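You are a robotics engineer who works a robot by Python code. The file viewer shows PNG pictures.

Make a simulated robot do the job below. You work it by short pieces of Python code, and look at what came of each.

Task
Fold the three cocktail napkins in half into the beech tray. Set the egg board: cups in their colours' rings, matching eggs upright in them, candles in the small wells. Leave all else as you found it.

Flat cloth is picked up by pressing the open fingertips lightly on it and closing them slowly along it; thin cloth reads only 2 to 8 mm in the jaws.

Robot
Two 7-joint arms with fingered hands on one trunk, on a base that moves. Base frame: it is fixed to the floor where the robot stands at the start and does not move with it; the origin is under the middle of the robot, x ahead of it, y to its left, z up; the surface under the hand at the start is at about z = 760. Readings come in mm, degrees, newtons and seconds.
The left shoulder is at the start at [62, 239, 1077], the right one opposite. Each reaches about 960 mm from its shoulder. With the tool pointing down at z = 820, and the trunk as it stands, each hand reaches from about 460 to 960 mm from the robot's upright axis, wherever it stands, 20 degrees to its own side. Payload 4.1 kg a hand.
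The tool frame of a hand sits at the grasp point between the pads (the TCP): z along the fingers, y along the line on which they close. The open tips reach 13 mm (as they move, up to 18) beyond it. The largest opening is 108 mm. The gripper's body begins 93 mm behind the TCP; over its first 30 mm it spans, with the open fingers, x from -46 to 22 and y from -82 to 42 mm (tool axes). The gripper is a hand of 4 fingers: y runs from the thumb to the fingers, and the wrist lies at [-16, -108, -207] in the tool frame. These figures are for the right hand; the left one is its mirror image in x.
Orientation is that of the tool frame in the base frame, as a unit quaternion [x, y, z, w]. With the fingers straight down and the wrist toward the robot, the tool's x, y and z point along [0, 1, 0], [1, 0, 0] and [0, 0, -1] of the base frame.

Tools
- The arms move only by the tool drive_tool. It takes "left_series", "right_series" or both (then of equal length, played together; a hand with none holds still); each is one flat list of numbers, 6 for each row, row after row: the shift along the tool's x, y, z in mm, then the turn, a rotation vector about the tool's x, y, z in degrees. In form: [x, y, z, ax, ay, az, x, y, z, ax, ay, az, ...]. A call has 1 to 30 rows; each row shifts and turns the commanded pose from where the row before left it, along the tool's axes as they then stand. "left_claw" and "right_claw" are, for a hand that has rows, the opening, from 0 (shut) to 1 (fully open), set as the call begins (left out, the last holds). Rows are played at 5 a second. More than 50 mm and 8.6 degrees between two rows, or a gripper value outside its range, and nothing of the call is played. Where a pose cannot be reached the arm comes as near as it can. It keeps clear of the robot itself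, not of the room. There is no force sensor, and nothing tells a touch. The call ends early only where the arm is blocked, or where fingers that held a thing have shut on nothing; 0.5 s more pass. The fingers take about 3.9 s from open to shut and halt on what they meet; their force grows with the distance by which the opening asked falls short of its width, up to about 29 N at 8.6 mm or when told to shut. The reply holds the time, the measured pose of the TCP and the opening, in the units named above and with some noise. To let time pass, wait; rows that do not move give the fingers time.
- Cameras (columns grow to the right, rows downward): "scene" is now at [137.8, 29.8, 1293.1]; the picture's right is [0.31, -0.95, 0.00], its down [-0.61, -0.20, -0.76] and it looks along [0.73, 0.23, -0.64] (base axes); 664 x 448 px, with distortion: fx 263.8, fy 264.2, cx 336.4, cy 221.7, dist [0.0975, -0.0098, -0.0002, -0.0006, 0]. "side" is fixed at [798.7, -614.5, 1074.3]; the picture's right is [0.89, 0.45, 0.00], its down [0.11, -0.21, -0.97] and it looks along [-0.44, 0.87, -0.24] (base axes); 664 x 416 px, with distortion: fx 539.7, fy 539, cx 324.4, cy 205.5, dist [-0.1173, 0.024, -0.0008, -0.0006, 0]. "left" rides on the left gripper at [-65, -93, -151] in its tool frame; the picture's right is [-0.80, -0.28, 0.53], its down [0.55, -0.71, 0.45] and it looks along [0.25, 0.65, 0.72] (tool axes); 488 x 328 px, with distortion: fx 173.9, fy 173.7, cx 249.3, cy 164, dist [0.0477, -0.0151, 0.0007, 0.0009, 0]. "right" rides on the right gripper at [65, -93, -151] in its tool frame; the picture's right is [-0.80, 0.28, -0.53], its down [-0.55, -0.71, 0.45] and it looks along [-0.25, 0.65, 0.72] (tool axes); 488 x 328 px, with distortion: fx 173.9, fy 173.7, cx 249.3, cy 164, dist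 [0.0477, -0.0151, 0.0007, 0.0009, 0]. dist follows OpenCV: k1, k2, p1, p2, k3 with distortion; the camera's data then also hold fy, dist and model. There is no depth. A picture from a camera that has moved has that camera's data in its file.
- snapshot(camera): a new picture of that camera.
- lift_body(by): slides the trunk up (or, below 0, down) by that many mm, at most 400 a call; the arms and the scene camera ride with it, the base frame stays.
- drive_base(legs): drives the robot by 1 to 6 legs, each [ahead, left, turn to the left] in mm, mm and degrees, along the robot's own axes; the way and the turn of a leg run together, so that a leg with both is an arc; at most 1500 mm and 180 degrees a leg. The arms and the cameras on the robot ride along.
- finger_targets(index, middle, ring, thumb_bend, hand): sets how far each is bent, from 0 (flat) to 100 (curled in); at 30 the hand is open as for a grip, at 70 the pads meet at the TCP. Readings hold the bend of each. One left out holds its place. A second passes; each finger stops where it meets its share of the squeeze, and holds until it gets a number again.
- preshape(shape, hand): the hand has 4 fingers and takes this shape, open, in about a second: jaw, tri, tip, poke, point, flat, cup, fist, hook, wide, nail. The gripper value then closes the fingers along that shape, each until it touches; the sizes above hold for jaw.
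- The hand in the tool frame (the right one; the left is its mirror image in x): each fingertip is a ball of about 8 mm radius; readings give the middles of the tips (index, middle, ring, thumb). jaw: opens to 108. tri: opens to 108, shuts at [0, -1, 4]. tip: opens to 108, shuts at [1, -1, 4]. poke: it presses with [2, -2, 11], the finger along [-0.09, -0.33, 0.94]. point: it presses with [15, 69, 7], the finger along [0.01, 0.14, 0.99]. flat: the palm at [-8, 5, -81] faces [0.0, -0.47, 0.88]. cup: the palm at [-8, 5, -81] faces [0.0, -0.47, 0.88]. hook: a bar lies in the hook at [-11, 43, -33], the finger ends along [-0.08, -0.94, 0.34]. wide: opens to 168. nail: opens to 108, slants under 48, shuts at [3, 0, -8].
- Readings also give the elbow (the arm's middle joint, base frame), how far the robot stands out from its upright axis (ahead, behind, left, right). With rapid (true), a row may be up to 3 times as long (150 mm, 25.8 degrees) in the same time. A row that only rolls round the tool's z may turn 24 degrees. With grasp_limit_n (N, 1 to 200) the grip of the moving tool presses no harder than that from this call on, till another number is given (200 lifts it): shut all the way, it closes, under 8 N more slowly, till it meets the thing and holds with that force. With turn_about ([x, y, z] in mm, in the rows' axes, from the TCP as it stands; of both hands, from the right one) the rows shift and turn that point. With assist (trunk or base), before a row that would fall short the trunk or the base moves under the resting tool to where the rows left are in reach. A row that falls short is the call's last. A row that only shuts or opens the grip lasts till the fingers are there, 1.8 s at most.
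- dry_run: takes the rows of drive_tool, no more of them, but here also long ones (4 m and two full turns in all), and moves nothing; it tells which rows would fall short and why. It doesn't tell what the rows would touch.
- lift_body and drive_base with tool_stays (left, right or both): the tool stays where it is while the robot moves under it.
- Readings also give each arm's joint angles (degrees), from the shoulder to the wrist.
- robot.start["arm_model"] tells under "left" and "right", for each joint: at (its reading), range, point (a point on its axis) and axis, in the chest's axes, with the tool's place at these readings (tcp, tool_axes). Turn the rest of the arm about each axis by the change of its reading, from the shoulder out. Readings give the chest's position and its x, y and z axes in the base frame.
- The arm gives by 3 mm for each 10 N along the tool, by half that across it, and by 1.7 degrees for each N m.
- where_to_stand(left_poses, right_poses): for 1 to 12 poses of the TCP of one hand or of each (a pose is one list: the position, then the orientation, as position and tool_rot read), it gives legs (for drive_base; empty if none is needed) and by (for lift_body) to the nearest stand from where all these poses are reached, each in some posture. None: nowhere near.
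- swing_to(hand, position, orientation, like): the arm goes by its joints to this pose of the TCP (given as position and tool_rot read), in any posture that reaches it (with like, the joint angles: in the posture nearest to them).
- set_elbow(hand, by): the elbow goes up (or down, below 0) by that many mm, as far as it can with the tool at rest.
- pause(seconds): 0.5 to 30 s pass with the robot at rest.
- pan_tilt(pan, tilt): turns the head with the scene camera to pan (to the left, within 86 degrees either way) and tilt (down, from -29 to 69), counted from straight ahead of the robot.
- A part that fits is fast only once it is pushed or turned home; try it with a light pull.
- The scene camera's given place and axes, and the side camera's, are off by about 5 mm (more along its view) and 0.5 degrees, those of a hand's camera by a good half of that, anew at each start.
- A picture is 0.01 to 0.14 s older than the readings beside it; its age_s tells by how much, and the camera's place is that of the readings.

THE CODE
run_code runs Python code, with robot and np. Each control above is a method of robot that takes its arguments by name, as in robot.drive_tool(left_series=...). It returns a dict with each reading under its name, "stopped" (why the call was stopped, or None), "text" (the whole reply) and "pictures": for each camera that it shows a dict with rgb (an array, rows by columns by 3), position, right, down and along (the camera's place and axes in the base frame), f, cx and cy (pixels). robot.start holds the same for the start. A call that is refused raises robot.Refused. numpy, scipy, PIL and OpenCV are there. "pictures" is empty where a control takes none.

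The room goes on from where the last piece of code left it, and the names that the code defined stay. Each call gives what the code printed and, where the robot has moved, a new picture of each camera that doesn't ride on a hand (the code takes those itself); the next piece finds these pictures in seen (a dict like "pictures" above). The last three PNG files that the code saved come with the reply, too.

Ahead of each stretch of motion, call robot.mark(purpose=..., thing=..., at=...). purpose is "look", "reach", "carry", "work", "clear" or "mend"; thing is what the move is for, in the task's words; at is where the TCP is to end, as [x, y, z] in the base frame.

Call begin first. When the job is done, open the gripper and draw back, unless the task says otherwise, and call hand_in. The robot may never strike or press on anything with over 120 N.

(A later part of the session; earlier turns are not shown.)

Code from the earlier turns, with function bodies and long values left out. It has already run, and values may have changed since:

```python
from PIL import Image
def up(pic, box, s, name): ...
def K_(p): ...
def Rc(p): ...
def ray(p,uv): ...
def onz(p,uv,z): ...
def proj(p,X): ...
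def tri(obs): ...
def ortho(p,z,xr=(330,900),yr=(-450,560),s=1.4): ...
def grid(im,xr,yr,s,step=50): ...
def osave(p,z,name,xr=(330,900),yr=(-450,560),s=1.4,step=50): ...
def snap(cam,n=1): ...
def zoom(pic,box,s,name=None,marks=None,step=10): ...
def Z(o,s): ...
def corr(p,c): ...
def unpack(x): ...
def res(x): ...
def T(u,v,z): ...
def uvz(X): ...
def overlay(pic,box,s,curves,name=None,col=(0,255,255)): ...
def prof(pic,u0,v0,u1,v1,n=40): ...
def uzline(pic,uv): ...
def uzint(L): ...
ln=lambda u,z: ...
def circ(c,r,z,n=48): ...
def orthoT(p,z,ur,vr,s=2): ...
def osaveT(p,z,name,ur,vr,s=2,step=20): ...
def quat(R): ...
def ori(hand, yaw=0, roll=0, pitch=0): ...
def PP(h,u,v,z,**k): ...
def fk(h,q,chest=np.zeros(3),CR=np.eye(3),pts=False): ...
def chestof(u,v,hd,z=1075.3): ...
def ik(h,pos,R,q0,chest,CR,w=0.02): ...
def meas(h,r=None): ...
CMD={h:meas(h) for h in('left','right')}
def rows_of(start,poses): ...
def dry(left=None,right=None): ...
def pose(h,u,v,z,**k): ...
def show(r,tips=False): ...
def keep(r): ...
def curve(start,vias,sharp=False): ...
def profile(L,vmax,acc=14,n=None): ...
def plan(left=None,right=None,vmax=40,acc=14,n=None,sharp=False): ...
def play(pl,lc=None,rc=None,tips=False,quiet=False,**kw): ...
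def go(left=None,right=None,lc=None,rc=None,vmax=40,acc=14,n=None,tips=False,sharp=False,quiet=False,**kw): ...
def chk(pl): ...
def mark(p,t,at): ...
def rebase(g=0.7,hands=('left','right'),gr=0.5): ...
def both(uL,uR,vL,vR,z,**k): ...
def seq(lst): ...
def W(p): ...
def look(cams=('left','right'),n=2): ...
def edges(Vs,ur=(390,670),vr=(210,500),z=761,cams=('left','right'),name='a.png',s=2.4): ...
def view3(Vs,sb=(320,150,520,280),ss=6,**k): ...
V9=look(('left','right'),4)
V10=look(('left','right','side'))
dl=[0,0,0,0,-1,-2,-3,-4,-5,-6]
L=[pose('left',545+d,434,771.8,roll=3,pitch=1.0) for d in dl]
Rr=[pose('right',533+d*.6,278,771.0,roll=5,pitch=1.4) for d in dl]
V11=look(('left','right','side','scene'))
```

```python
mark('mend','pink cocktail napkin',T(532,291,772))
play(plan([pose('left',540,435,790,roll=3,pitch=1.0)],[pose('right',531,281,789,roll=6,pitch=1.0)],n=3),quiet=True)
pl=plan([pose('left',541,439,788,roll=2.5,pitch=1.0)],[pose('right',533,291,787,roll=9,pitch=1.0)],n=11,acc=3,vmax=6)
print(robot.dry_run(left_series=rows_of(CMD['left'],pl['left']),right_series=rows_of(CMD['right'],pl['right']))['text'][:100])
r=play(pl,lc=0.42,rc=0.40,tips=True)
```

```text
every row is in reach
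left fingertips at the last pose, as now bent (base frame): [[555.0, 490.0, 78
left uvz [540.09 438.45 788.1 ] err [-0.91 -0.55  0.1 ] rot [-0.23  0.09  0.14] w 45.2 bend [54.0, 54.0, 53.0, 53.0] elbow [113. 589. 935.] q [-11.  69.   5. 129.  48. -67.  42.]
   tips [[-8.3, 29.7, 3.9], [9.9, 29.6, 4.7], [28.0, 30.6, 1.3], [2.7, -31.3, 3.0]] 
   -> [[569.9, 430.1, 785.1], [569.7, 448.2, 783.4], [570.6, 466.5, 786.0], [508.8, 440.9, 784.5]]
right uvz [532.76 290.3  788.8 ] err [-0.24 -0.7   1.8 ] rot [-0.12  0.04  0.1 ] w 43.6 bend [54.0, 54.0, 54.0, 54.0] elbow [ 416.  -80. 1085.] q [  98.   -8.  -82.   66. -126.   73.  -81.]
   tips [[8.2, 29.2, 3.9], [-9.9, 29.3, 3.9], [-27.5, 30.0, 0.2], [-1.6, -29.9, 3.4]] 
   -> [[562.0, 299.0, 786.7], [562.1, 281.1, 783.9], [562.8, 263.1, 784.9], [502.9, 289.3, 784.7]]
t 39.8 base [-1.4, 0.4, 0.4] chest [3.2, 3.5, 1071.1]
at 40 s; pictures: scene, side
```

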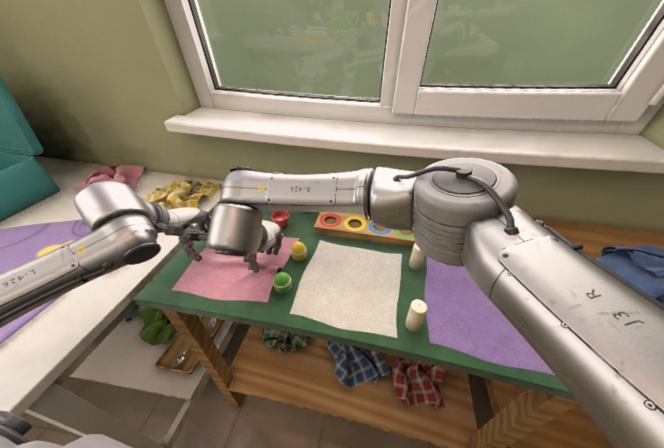

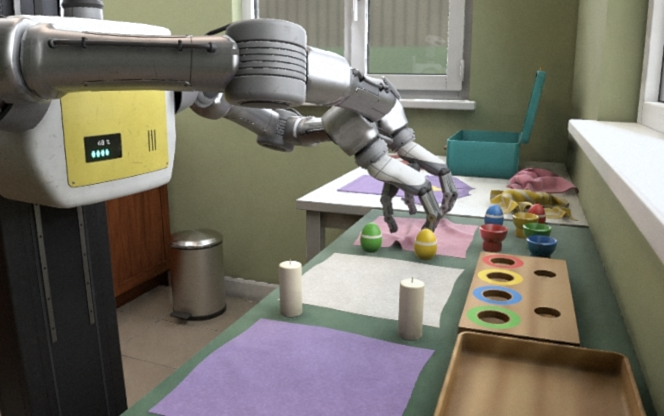

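```python
play(plan([pose('left',541.5,439,772.3,roll=2.5,pitch=1.4)],[pose('right',533,291,771.8,roll=9,pitch=0.4)],n=4,acc=3,vmax=6),tips=True)
r=play({'left':[pose('left',541.5,439,772.3,roll=2.5,pitch=p) for p in np.linspace(1.4,2.0,6)],'right':[pose('right',533,291,771.8,roll=9,pitch=0.4)]*6},lc=0.16,rc=0.16,tips=True)
V12=look(('left','right','side','scene'));view3(V12,cams=('left','right','scene'),s=1.8)
```

```text
left uvz [540.81 438.57 773.1 ] err [-0.69 -0.43  0.8 ] rot [-0.08  0.16  0.13] w 44.4 bend [53.0, 54.0, 53.0, 54.0] elbow [111. 585. 924.] q [-11.  67.   3. 128.  45. -66.  41.]
   tips [[-9.0, 30.8, 3.7], [9.9, 29.6, 4.7], [28.0, 30.6, 1.3], [2.7, -31.3, 3.0]] 
   -> [[571.7, 429.5, 770.5], [570.5, 448.3, 768.6], [571.4, 466.6, 771.2], [509.6, 441.0, 769.3]]
right uvz [532.23 290.96 774.8 ] err [-0.77 -0.04  3.  ] rot [ 0.24 -0.08 -0.03] w 44.0 bend [54.0, 54.0, 54.0, 54.0] elbow [ 415.  -79. 1076.] q [  96.   -8.  -82.   66. -126.   72.  -81.]
   tips [[8.2, 29.2, 3.9], [-9.9, 30.5, 3.8], [-27.5, 30.0, 0.2], [-1.6, -29.9, 3.4]] 
   -> [[561.5, 299.6, 772.5], [562.8, 281.7, 769.7], [562.2, 263.8, 770.4], [502.4, 290.0, 770.9]]
t 41.1 base [-1.4, 0.4, 0.4] chest [2.8, 3.1, 1071.2]
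STOPPED stopped in row 6 (right hand): the held thing left the tool; the commanded pose is now the measured one
time: 43.4
left_position: [492.4, 492.2, 772.1]
left_tool_rot: [0.668, 0.744, -0.004, 0.028]
left_gripper_width: 8.4
left_shape: jaw
left_bend: [70.0, 68.0, 70.0, 67.0]
left_fingertips: [[-8.3, 8.7, 3.3], [10.1, 10.4, 4.2], [27.6, 6.1, 0.1], [-0.3, -9.9, 1.8]]
left_joint angles: [-11.5, 66.9, 3.3, 128.6, 44.6, -65.2, 41.4]
left_elbow: [47.0, 592.0, 922.0]
right_position: [498.7, 345.0, 774.0]
right_tool_rot: [0.667, 0.74, 0.056, -0.058]
right_gripper_width: 13.6
right_shape: jaw
right_bend: [64.0, 65.0, 62.0, 65.0]
right_fingertips: [[7.2, 15.3, 5.2], [-9.6, 15.4, 3.3], [-26.8, 18.6, 0.9], [0.3, -16.2, 2.8]]
right_joint angles: [96.3, -8.5, -82.4, 65.5, -126.3, 71.8, -81.1]
right_elbow: [421.0, -35.0, 1076.0]
left joints allow a turn about the tool's z of: [220.0, -20.0]
right joints allow a turn about the tool's z of: [0.0, -60.0]
trunk travel left (down, up): [-578.0, 362.0]
robot x, y, heading: [-1.4, 0.4, 0.4]
stands out: [560.0, 290.0, 680.0, 320.0]
chest position: [3.0, 3.3, 1071.1]
chest axes: [[1.0, 0.0, -0.0028], [0.0, 1.0, -0.0031], [0.0028, 0.0031, 1.0]]
head pan, tilt: [17.8, 39.9]
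stopped in row 6 (right hand): the held thing left the tool; the commanded pose is now the measured one
left uvz [541.15 438.03 772.1 ] err [-0.35 -0.97 -0.2 ] rot [-0.19  0.2   0.11] w 8.4 bend [70.0, 68.0, 70.0, 67.0] elbow [109. 584. 922.] q [-12.  67.   3. 129.  45. -65.  41.]
   tips [[-8.3, 8.7, 3.3], [10.1, 10.4, 4.2], [27.6, 6.1, 0.1], [-0.3, -9.9, 1.8]] 
   -> [[550.0, 429.6, 769.5], [551.7, 448.0, 767.8], [547.2, 465.6, 770.9], [531.3, 437.6, 770.0]]
right uvz [532.03 290.98 774.  ] err [-0.97 -0.02  2.2 ] rot [ 0.25  0.08 -0.02] w 13.6 bend [64.0, 65.0, 62.0, 65.0] elbow [ 415.  -79. 1076.] q [  96.   -8.  -82.   66. -126.   72.  -81.]
   tips [[7.2, 15.3, 5.2], [-9.6, 15.4, 3.3], [-26.8, 18.6, 0.9], [0.3, -16.2, 2.8]] 
   -> [[547.4, 298.9, 770.1], [547.4, 282.0, 769.3], [550.6, 264.6, 768.9], [515.8, 291.8, 771.2]]
t 43.4 base [-1.4, 0.4, 0.4] chest [3.0, 3.3, 1071.1]
at 43 s; pictures: scene, side, a.png, b.png, c.png
```

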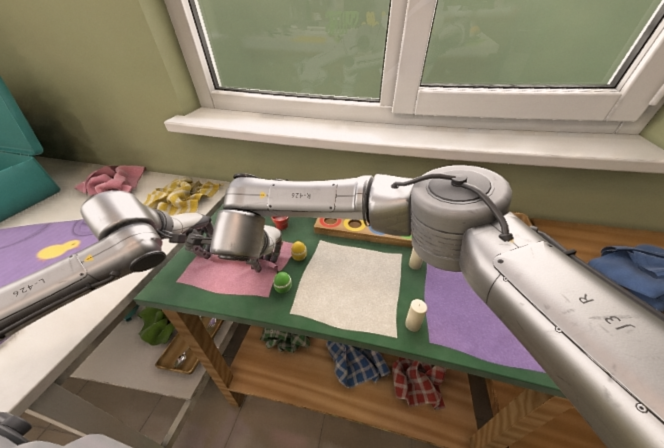

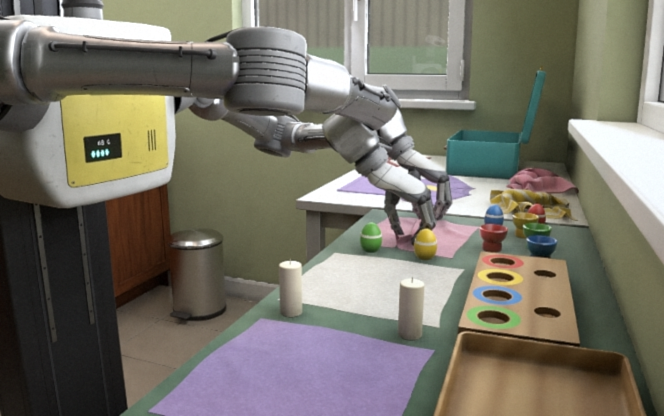

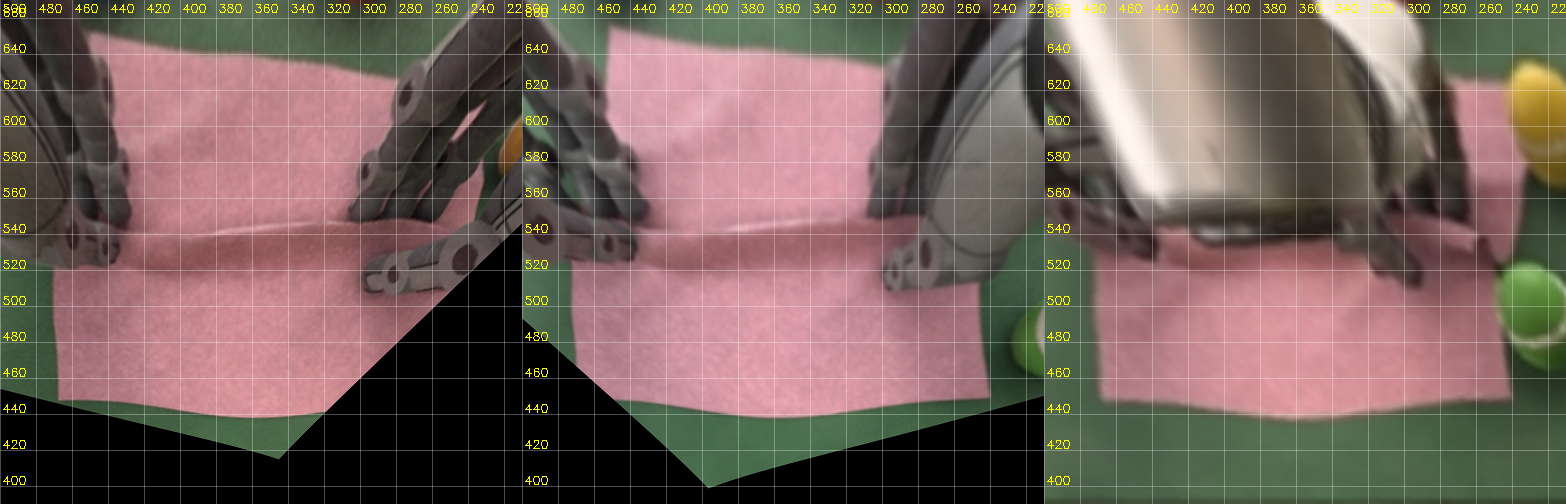

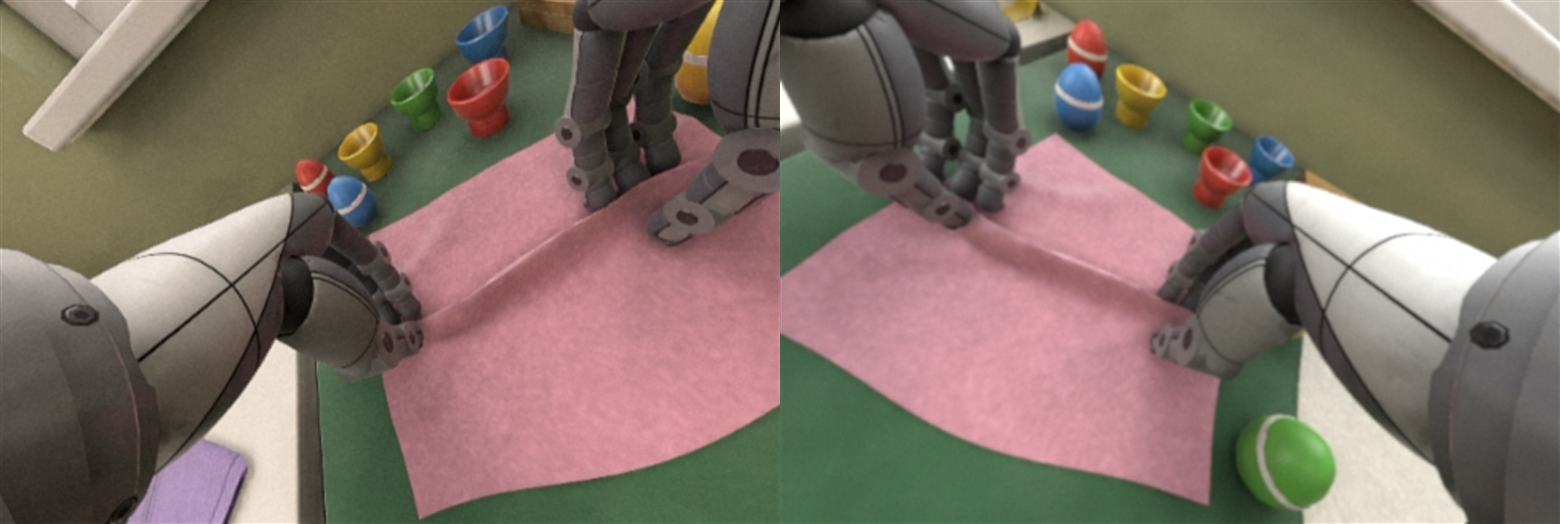

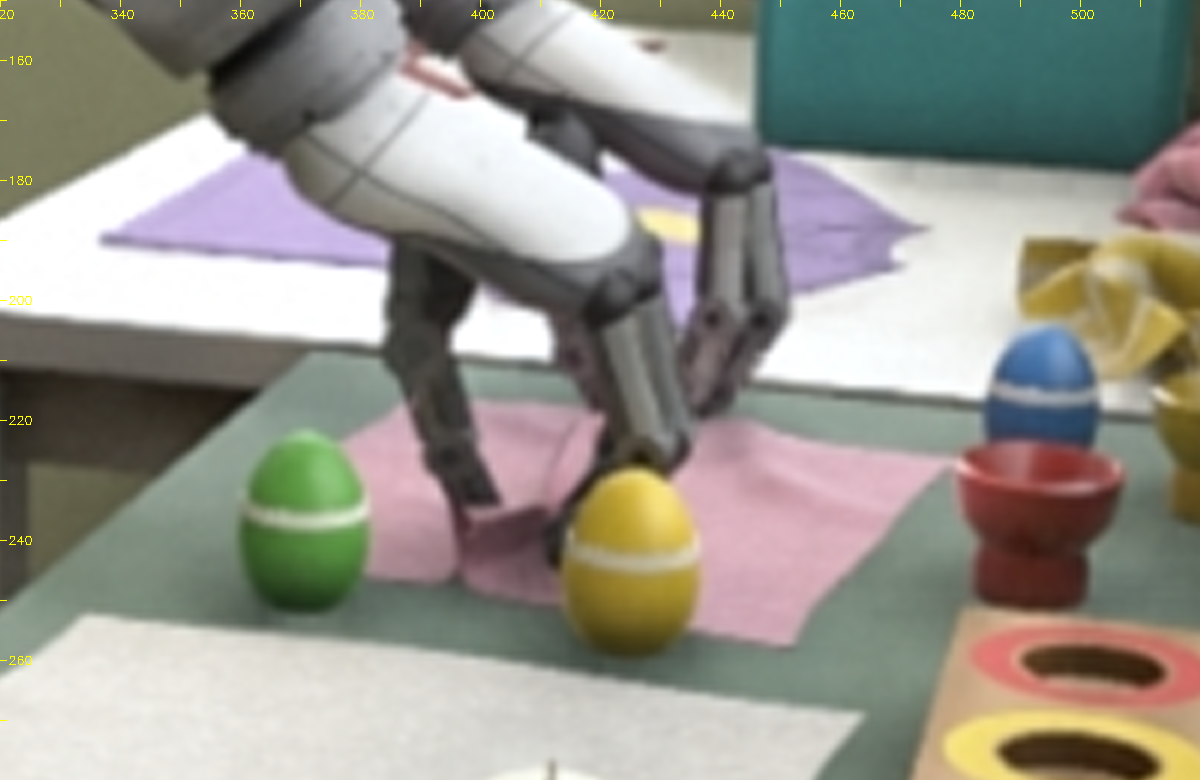

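```python
CMD['left']=meas('left');CMD['right']=meas('right')
mark('work','pink cocktail napkin',T(553,438,773))
r=play({'left':[pose('left',541.2+d,438.5,773.1,roll=2.5,pitch=4.5) for d in (0,1,3,5,6)]},lc=0.19,tips=True)
V13=look(('left','right'));edges(V13)
```

```text
left uvz [546.4  438.19 774.5 ] err [-0.8  -0.31  1.4 ] rot [-0.24  0.18 -0.03] w 21.2 bend [63.0, 63.0, 63.0, 62.0] elbow [105. 581. 915.] q [-12.  66.   4. 128.  42. -64.  41.]
   tips [[-8.7, 18.2, 3.9], [9.8, 18.2, 3.5], [27.9, 17.9, -0.1], [0.6, -21.3, 4.1]] 
   -> [[564.8, 429.4, 772.4], [564.8, 447.9, 771.9], [564.2, 466.1, 774.6], [525.5, 438.5, 768.8]]
right uvz [531.83 291.   775.1 ] err [-0.2   0.02  1.1 ] rot [-0.08 -0.08 -0.01] w 16.0 bend [63.0, 63.0, 63.0, 64.0] elbow [ 415.  -79. 1076.] q [  96.   -8.  -82.   65. -126.   72.  -81.]
   tips [[7.2, 15.3, 5.2], [-10.6, 16.8, 5.1], [-27.4, 16.8, -0.1], [0.3, -16.2, 2.8]] 
   -> [[547.2, 298.9, 771.2], [548.7, 281.3, 768.5], [548.6, 263.9, 771.0], [515.7, 291.8, 772.3]]
t 44.9 base [-1.4, 0.4, 0.4] chest [2.4, 2.9, 1071.1]
at 45 s; pictures: scene, side, a.png
```

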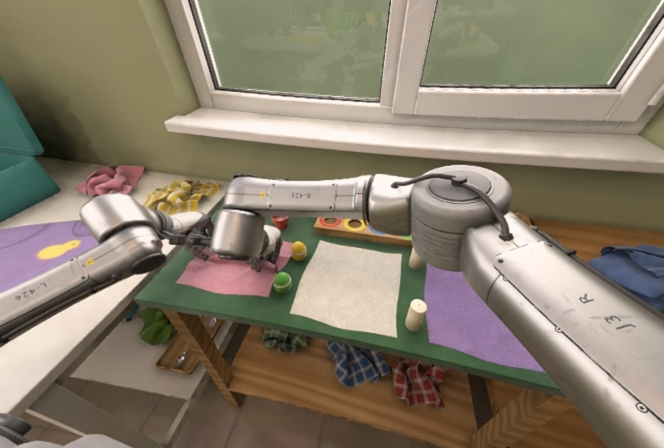

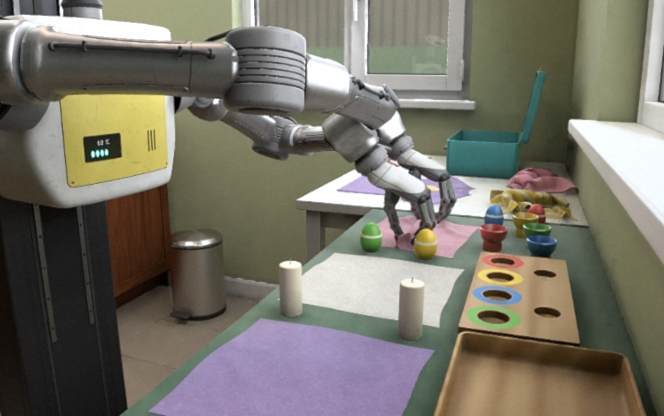

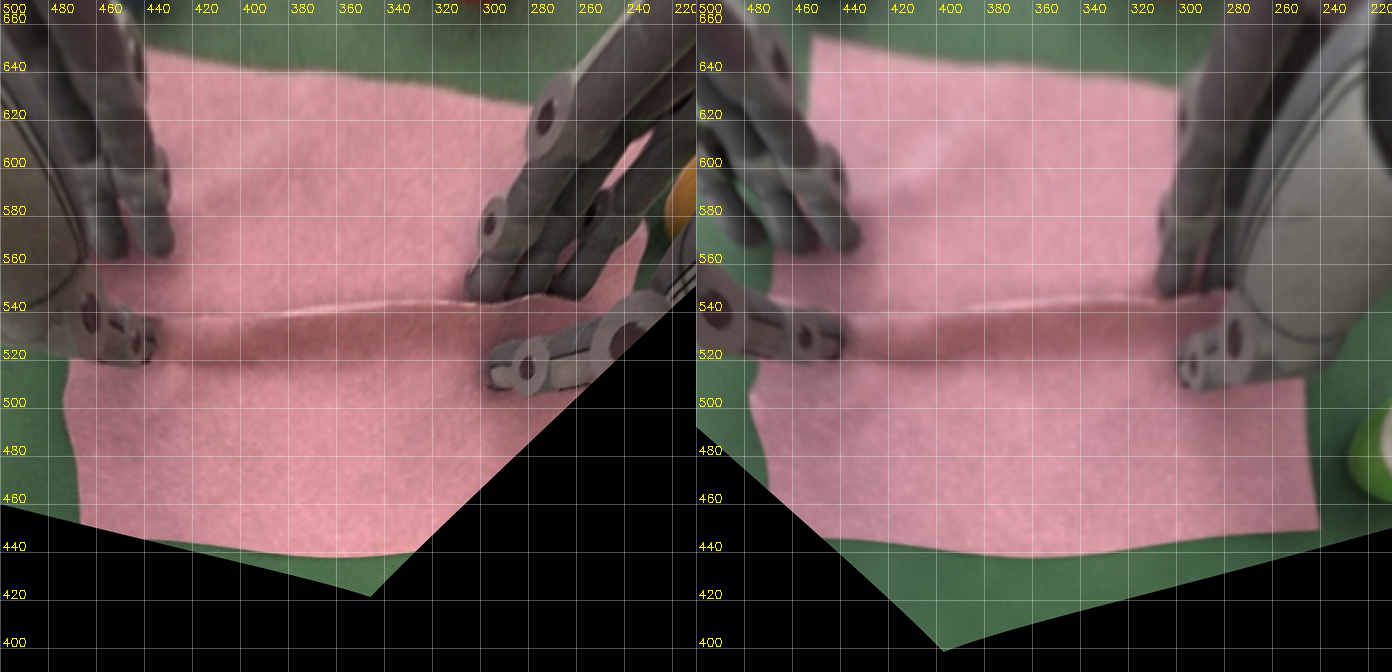

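```python
mark('work','pink cocktail napkin',T(556,438,773))
ts=[.15,.4,.65,.9,1,1,1,1]
r=play({'left':[pose('left',547.2+9*t,438.5,772.9-0.4*t,roll=2.5,pitch=4.0) for t in ts],'right':[pose('right',532+3*t,291,773.8,roll=9,pitch=0.4+2*t) for t in ts]},lc=0,rc=0,tips=True,grasp_limit_n=15)
V14=look(('left','right','side'));view3(V14)
```

```text
left uvz [556.16 438.27 773.6 ] err [-0.04 -0.23  1.1 ] rot [ 0.01 -0.09  0.  ] w 0.0 bend [70.0, 71.0, 72.0, 70.0] elbow [116. 580. 914.] q [-10.  66.   2. 127.  43. -64.  41.]
   tips [[-10.4, 0.1, 4.3], [9.1, 2.1, 4.8], [27.6, -1.7, 0.0], [-1.6, -5.1, 4.2]] 
   -> [[556.6, 427.7, 769.8], [558.6, 447.2, 768.6], [554.5, 465.8, 772.3], [551.4, 436.5, 769.1]]
right uvz [534.48 291.33 775.3 ] err [-0.52  0.33  1.5 ] rot [-0.11  0.04  0.29] w 0.0 bend [70.0, 71.0, 71.0, 70.0] elbow [ 413.  -76. 1079.] q [  97.   -9.  -83.   66. -128.   72.  -80.]
   tips [[11.1, 1.9, 4.1], [-9.9, 4.0, 5.4], [-26.2, 1.3, 0.7], [0.5, -9.0, 3.9]] 
   -> [[536.5, 302.9, 773.0], [538.7, 282.4, 768.6], [535.9, 265.5, 770.6], [525.6, 292.4, 771.2]]
t 47.0 base [-1.4, 0.4, 0.4] chest [2.5, 2.9, 1071.1]
at 47 s; pictures: scene, side, a.png, b.png, c.png
```

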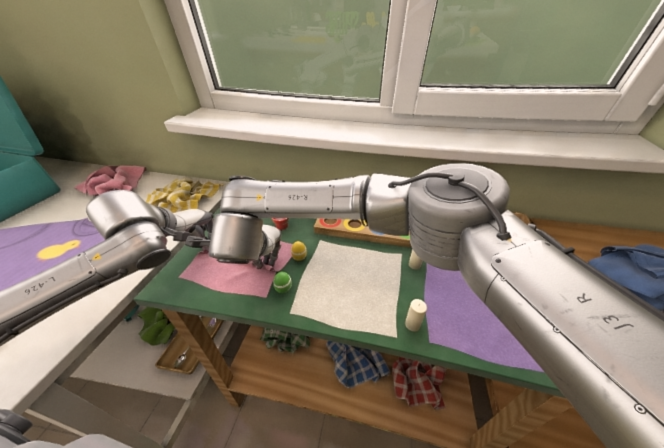

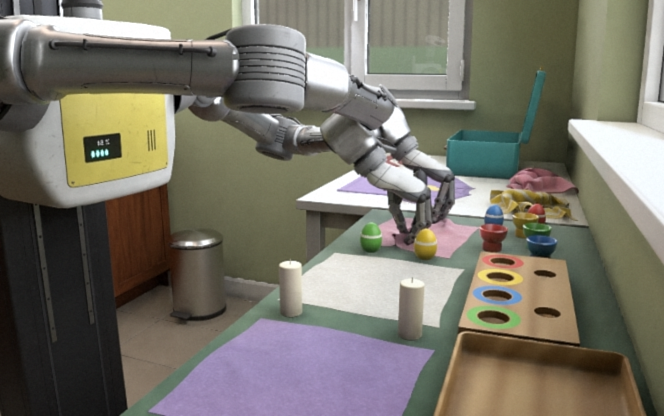

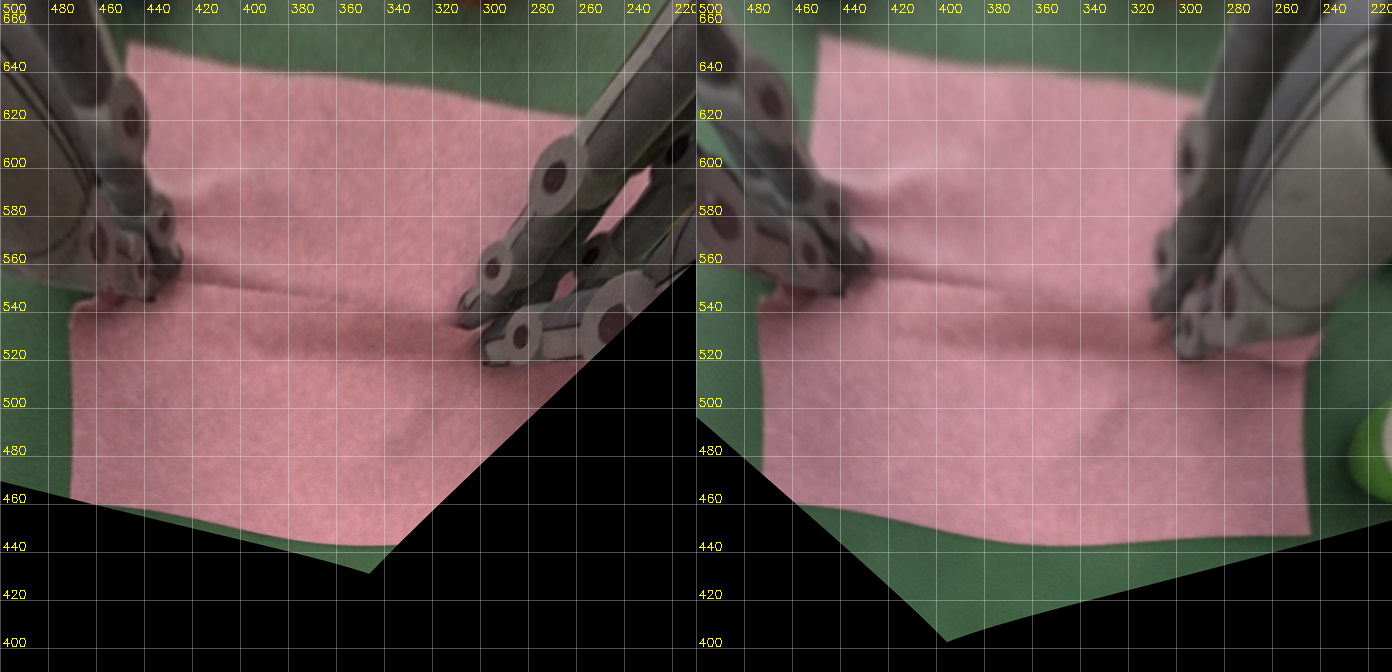

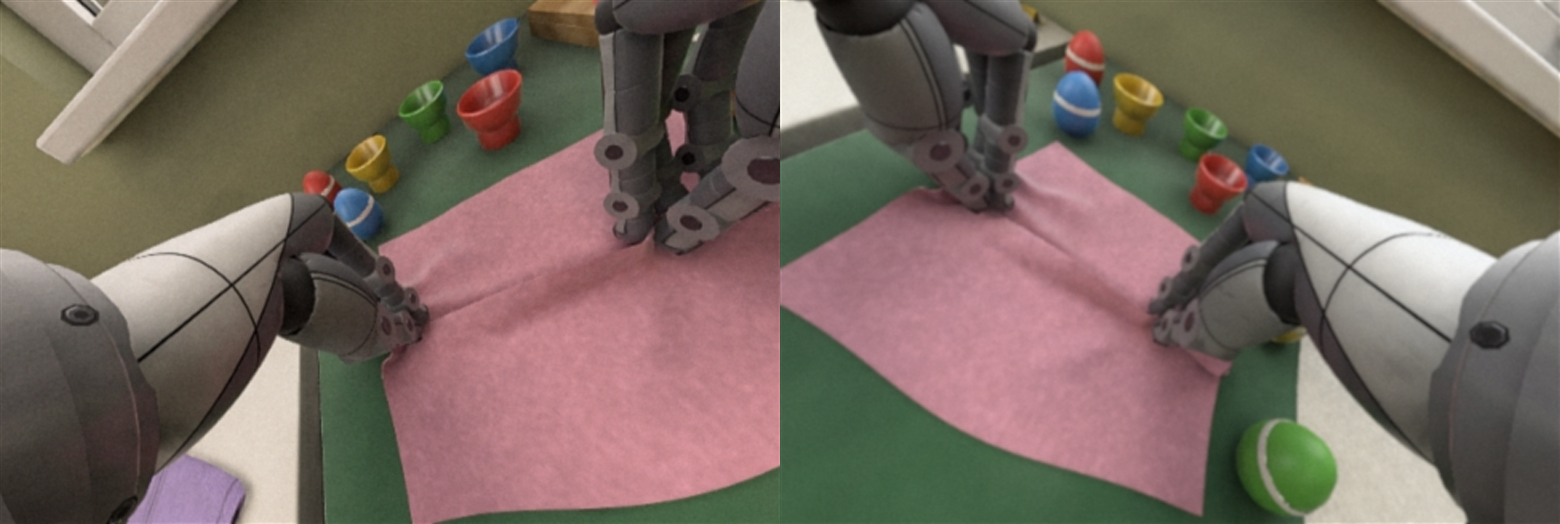

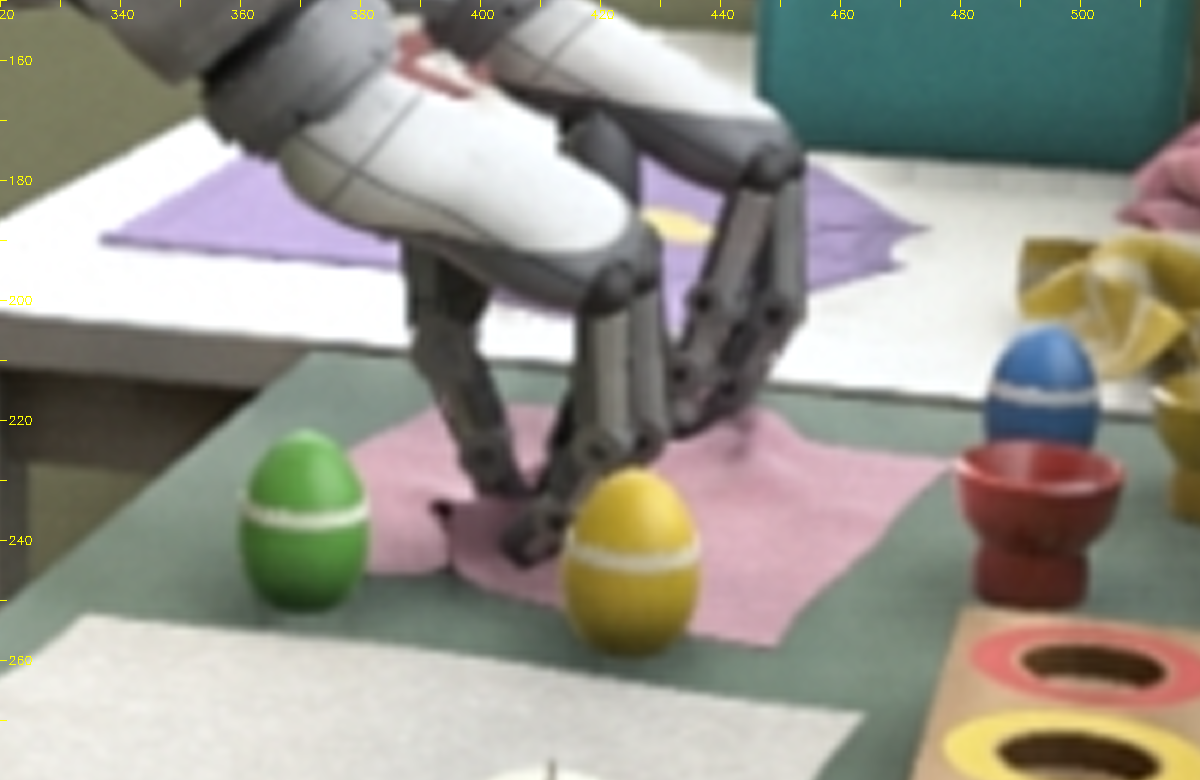

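```python
mark('carry','pink cocktail napkin',T(537,294,800))
r=go([pose('left',552,440,800,roll=4,pitch=3)],[pose('right',537,293,799,roll=9,pitch=3)],vmax=9,acc=4,tips=True)
V15=look(('left','right','side'));view3(V15)
```

```text
left uvz [552.04 440.21 799.5 ] err [ 0.04  0.21 -0.5 ] rot [ 0.26 -0.21  0.16] w 0.0 bend [70.0, 72.0, 72.0, 70.0] elbow [116. 589. 934.] q [-10.  69.   6. 128.  48. -65.  42.]
   tips [[-6.4, 0.6, 3.9], [9.4, 0.1, 3.7], [27.6, -1.7, 0.0], [-0.9, -8.1, 4.0]] 
   -> [[552.9, 433.6, 796.1], [552.3, 449.3, 795.2], [550.3, 467.7, 797.6], [544.2, 439.0, 795.1]]
right uvz [536.82 293.49 799.3 ] err [-0.18  0.49  0.3 ] rot [-0.03  0.26 -0.13] w 0.0 bend [70.0, 71.0, 71.0, 70.0] elbow [ 413.  -76. 1094.] q [  99.   -8.  -82.   66. -126.   74.  -80.]
   tips [[9.7, 4.2, 5.4], [-9.9, 4.0, 5.4], [-26.2, 1.3, 0.7], [0.5, -9.0, 3.9]] 
   -> [[541.3, 303.9, 795.7], [541.0, 284.5, 792.6], [538.1, 267.7, 794.6], [528.0, 294.7, 795.1]]
t 48.5 base [-1.4, 0.4, 0.4] chest [3.3, 3.5, 1071.1]
at 49 s; pictures: scene, side, a.png, b.png, c.png
```

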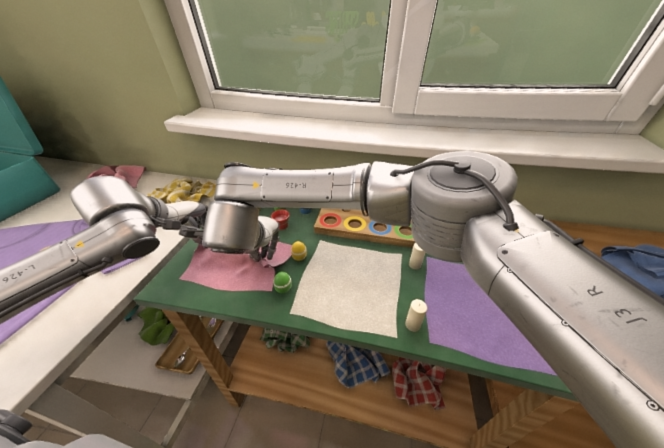

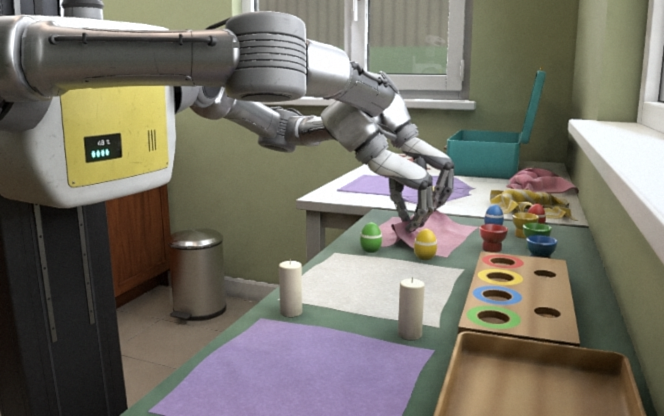

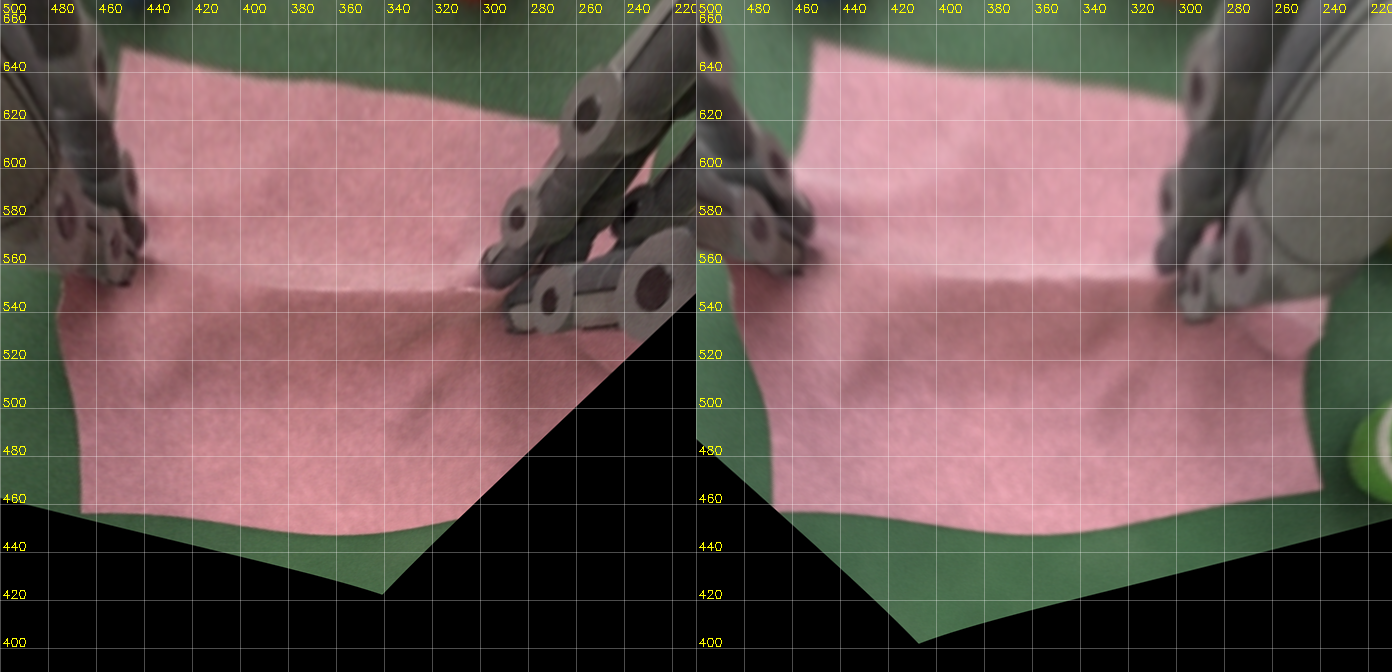

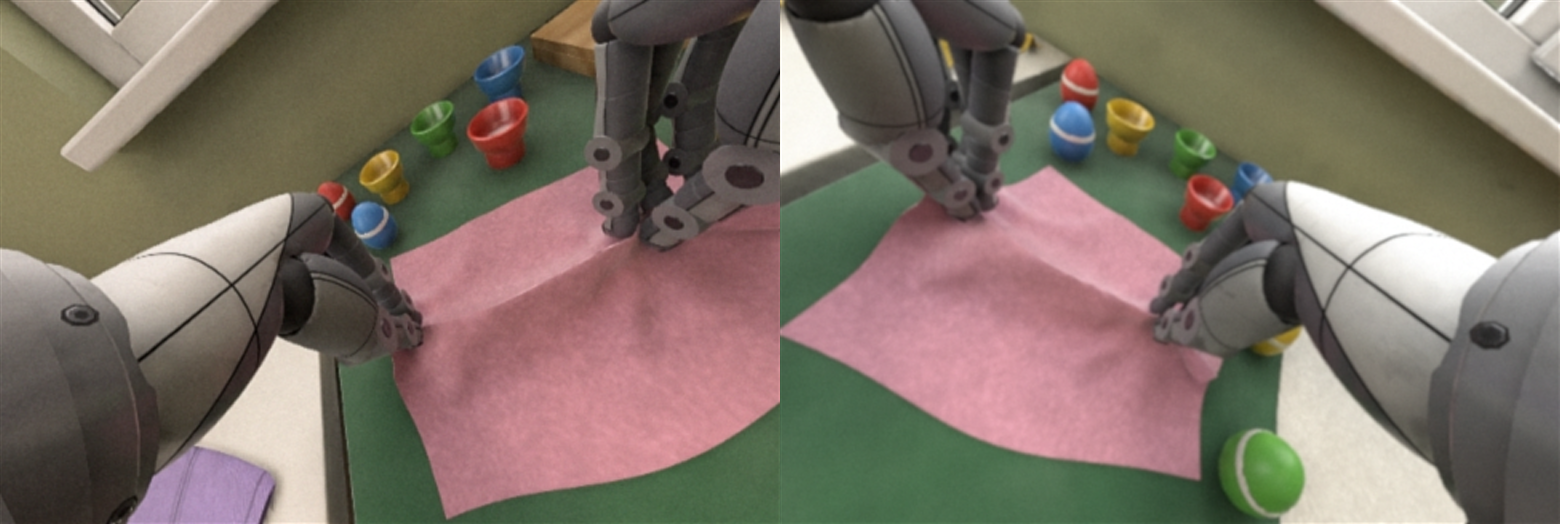

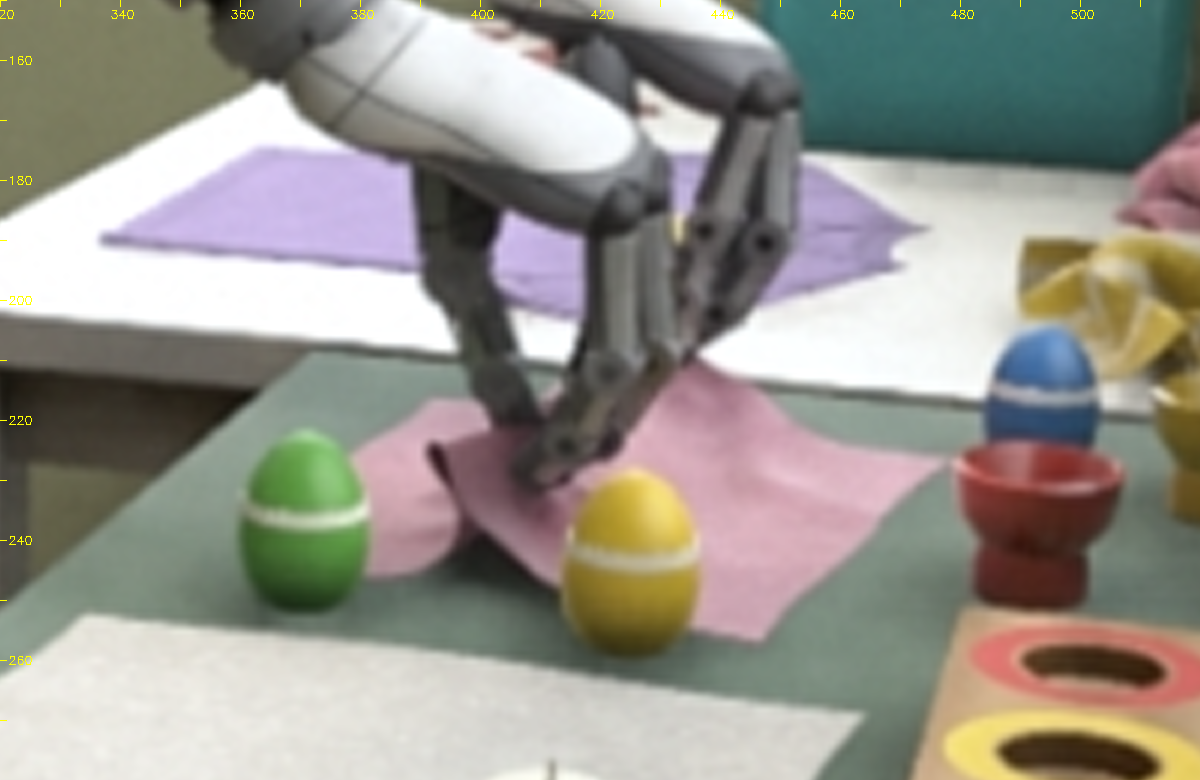

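```python
mark('carry','pink cocktail napkin',T(545,301,965))
pl=plan([pose('left',547,448,860,roll=6,pitch=3),pose('left',545,450,965,roll=7,pitch=3)],[pose('right',542,300,860,roll=8,pitch=3),pose('right',545,302,965,roll=7,pitch=3)],vmax=20,acc=5)
print(len(pl['left']),robot.dry_run(left_series=rows_of(CMD['left'],pl['left']),right_series=rows_of(CMD['right'],pl['right']))['text'][:200])
r=play(pl)
V16=look(('left','right','side','scene'))
Image.fromarray(np.hstack([zoom(V16[c],(0,0,488,328),1.6,step=0) for c in('left','right')])).save('b.png');zoom(V16['side'],(320,80,520,280),6,'c.png');zoom(V16['scene'],(130,130,330,330),6,'a.png');
```

```text
12 right hand would fall short: row 11 (row 11: the arm would meet the robot's body; short by 8.0 mm and 0.0 degrees; another posture of the arm reaches the last pose; with assist the robot looks for a p
left uvz [545.38 450.56 960.9 ] err [ 0.38  0.56 -4.1 ] rot [-0.08 -0.28  0.09] w 0.0 bend [70.0, 72.0, 72.0, 70.0] elbow [ 131.  610. 1022.] q [-10.  81.  28. 129.  74. -75.  42.]
right uvz [544.88 302.3  952.8 ] err [ -0.12   0.3  -12.2 ] rot [ 0.25  0.27 -0.19] w 0.0 bend [69.0, 71.0, 71.0, 70.0] elbow [ 411.  -75. 1134.] q [ 104.   -7.  -60.   64. -129.   89.  -96.]
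t 51.8 base [-1.4, 0.4, 0.4] chest [3.3, 3.6, 1070.8]
at 53 s; pictures: scene, side, b.png, c.png, a.png
```

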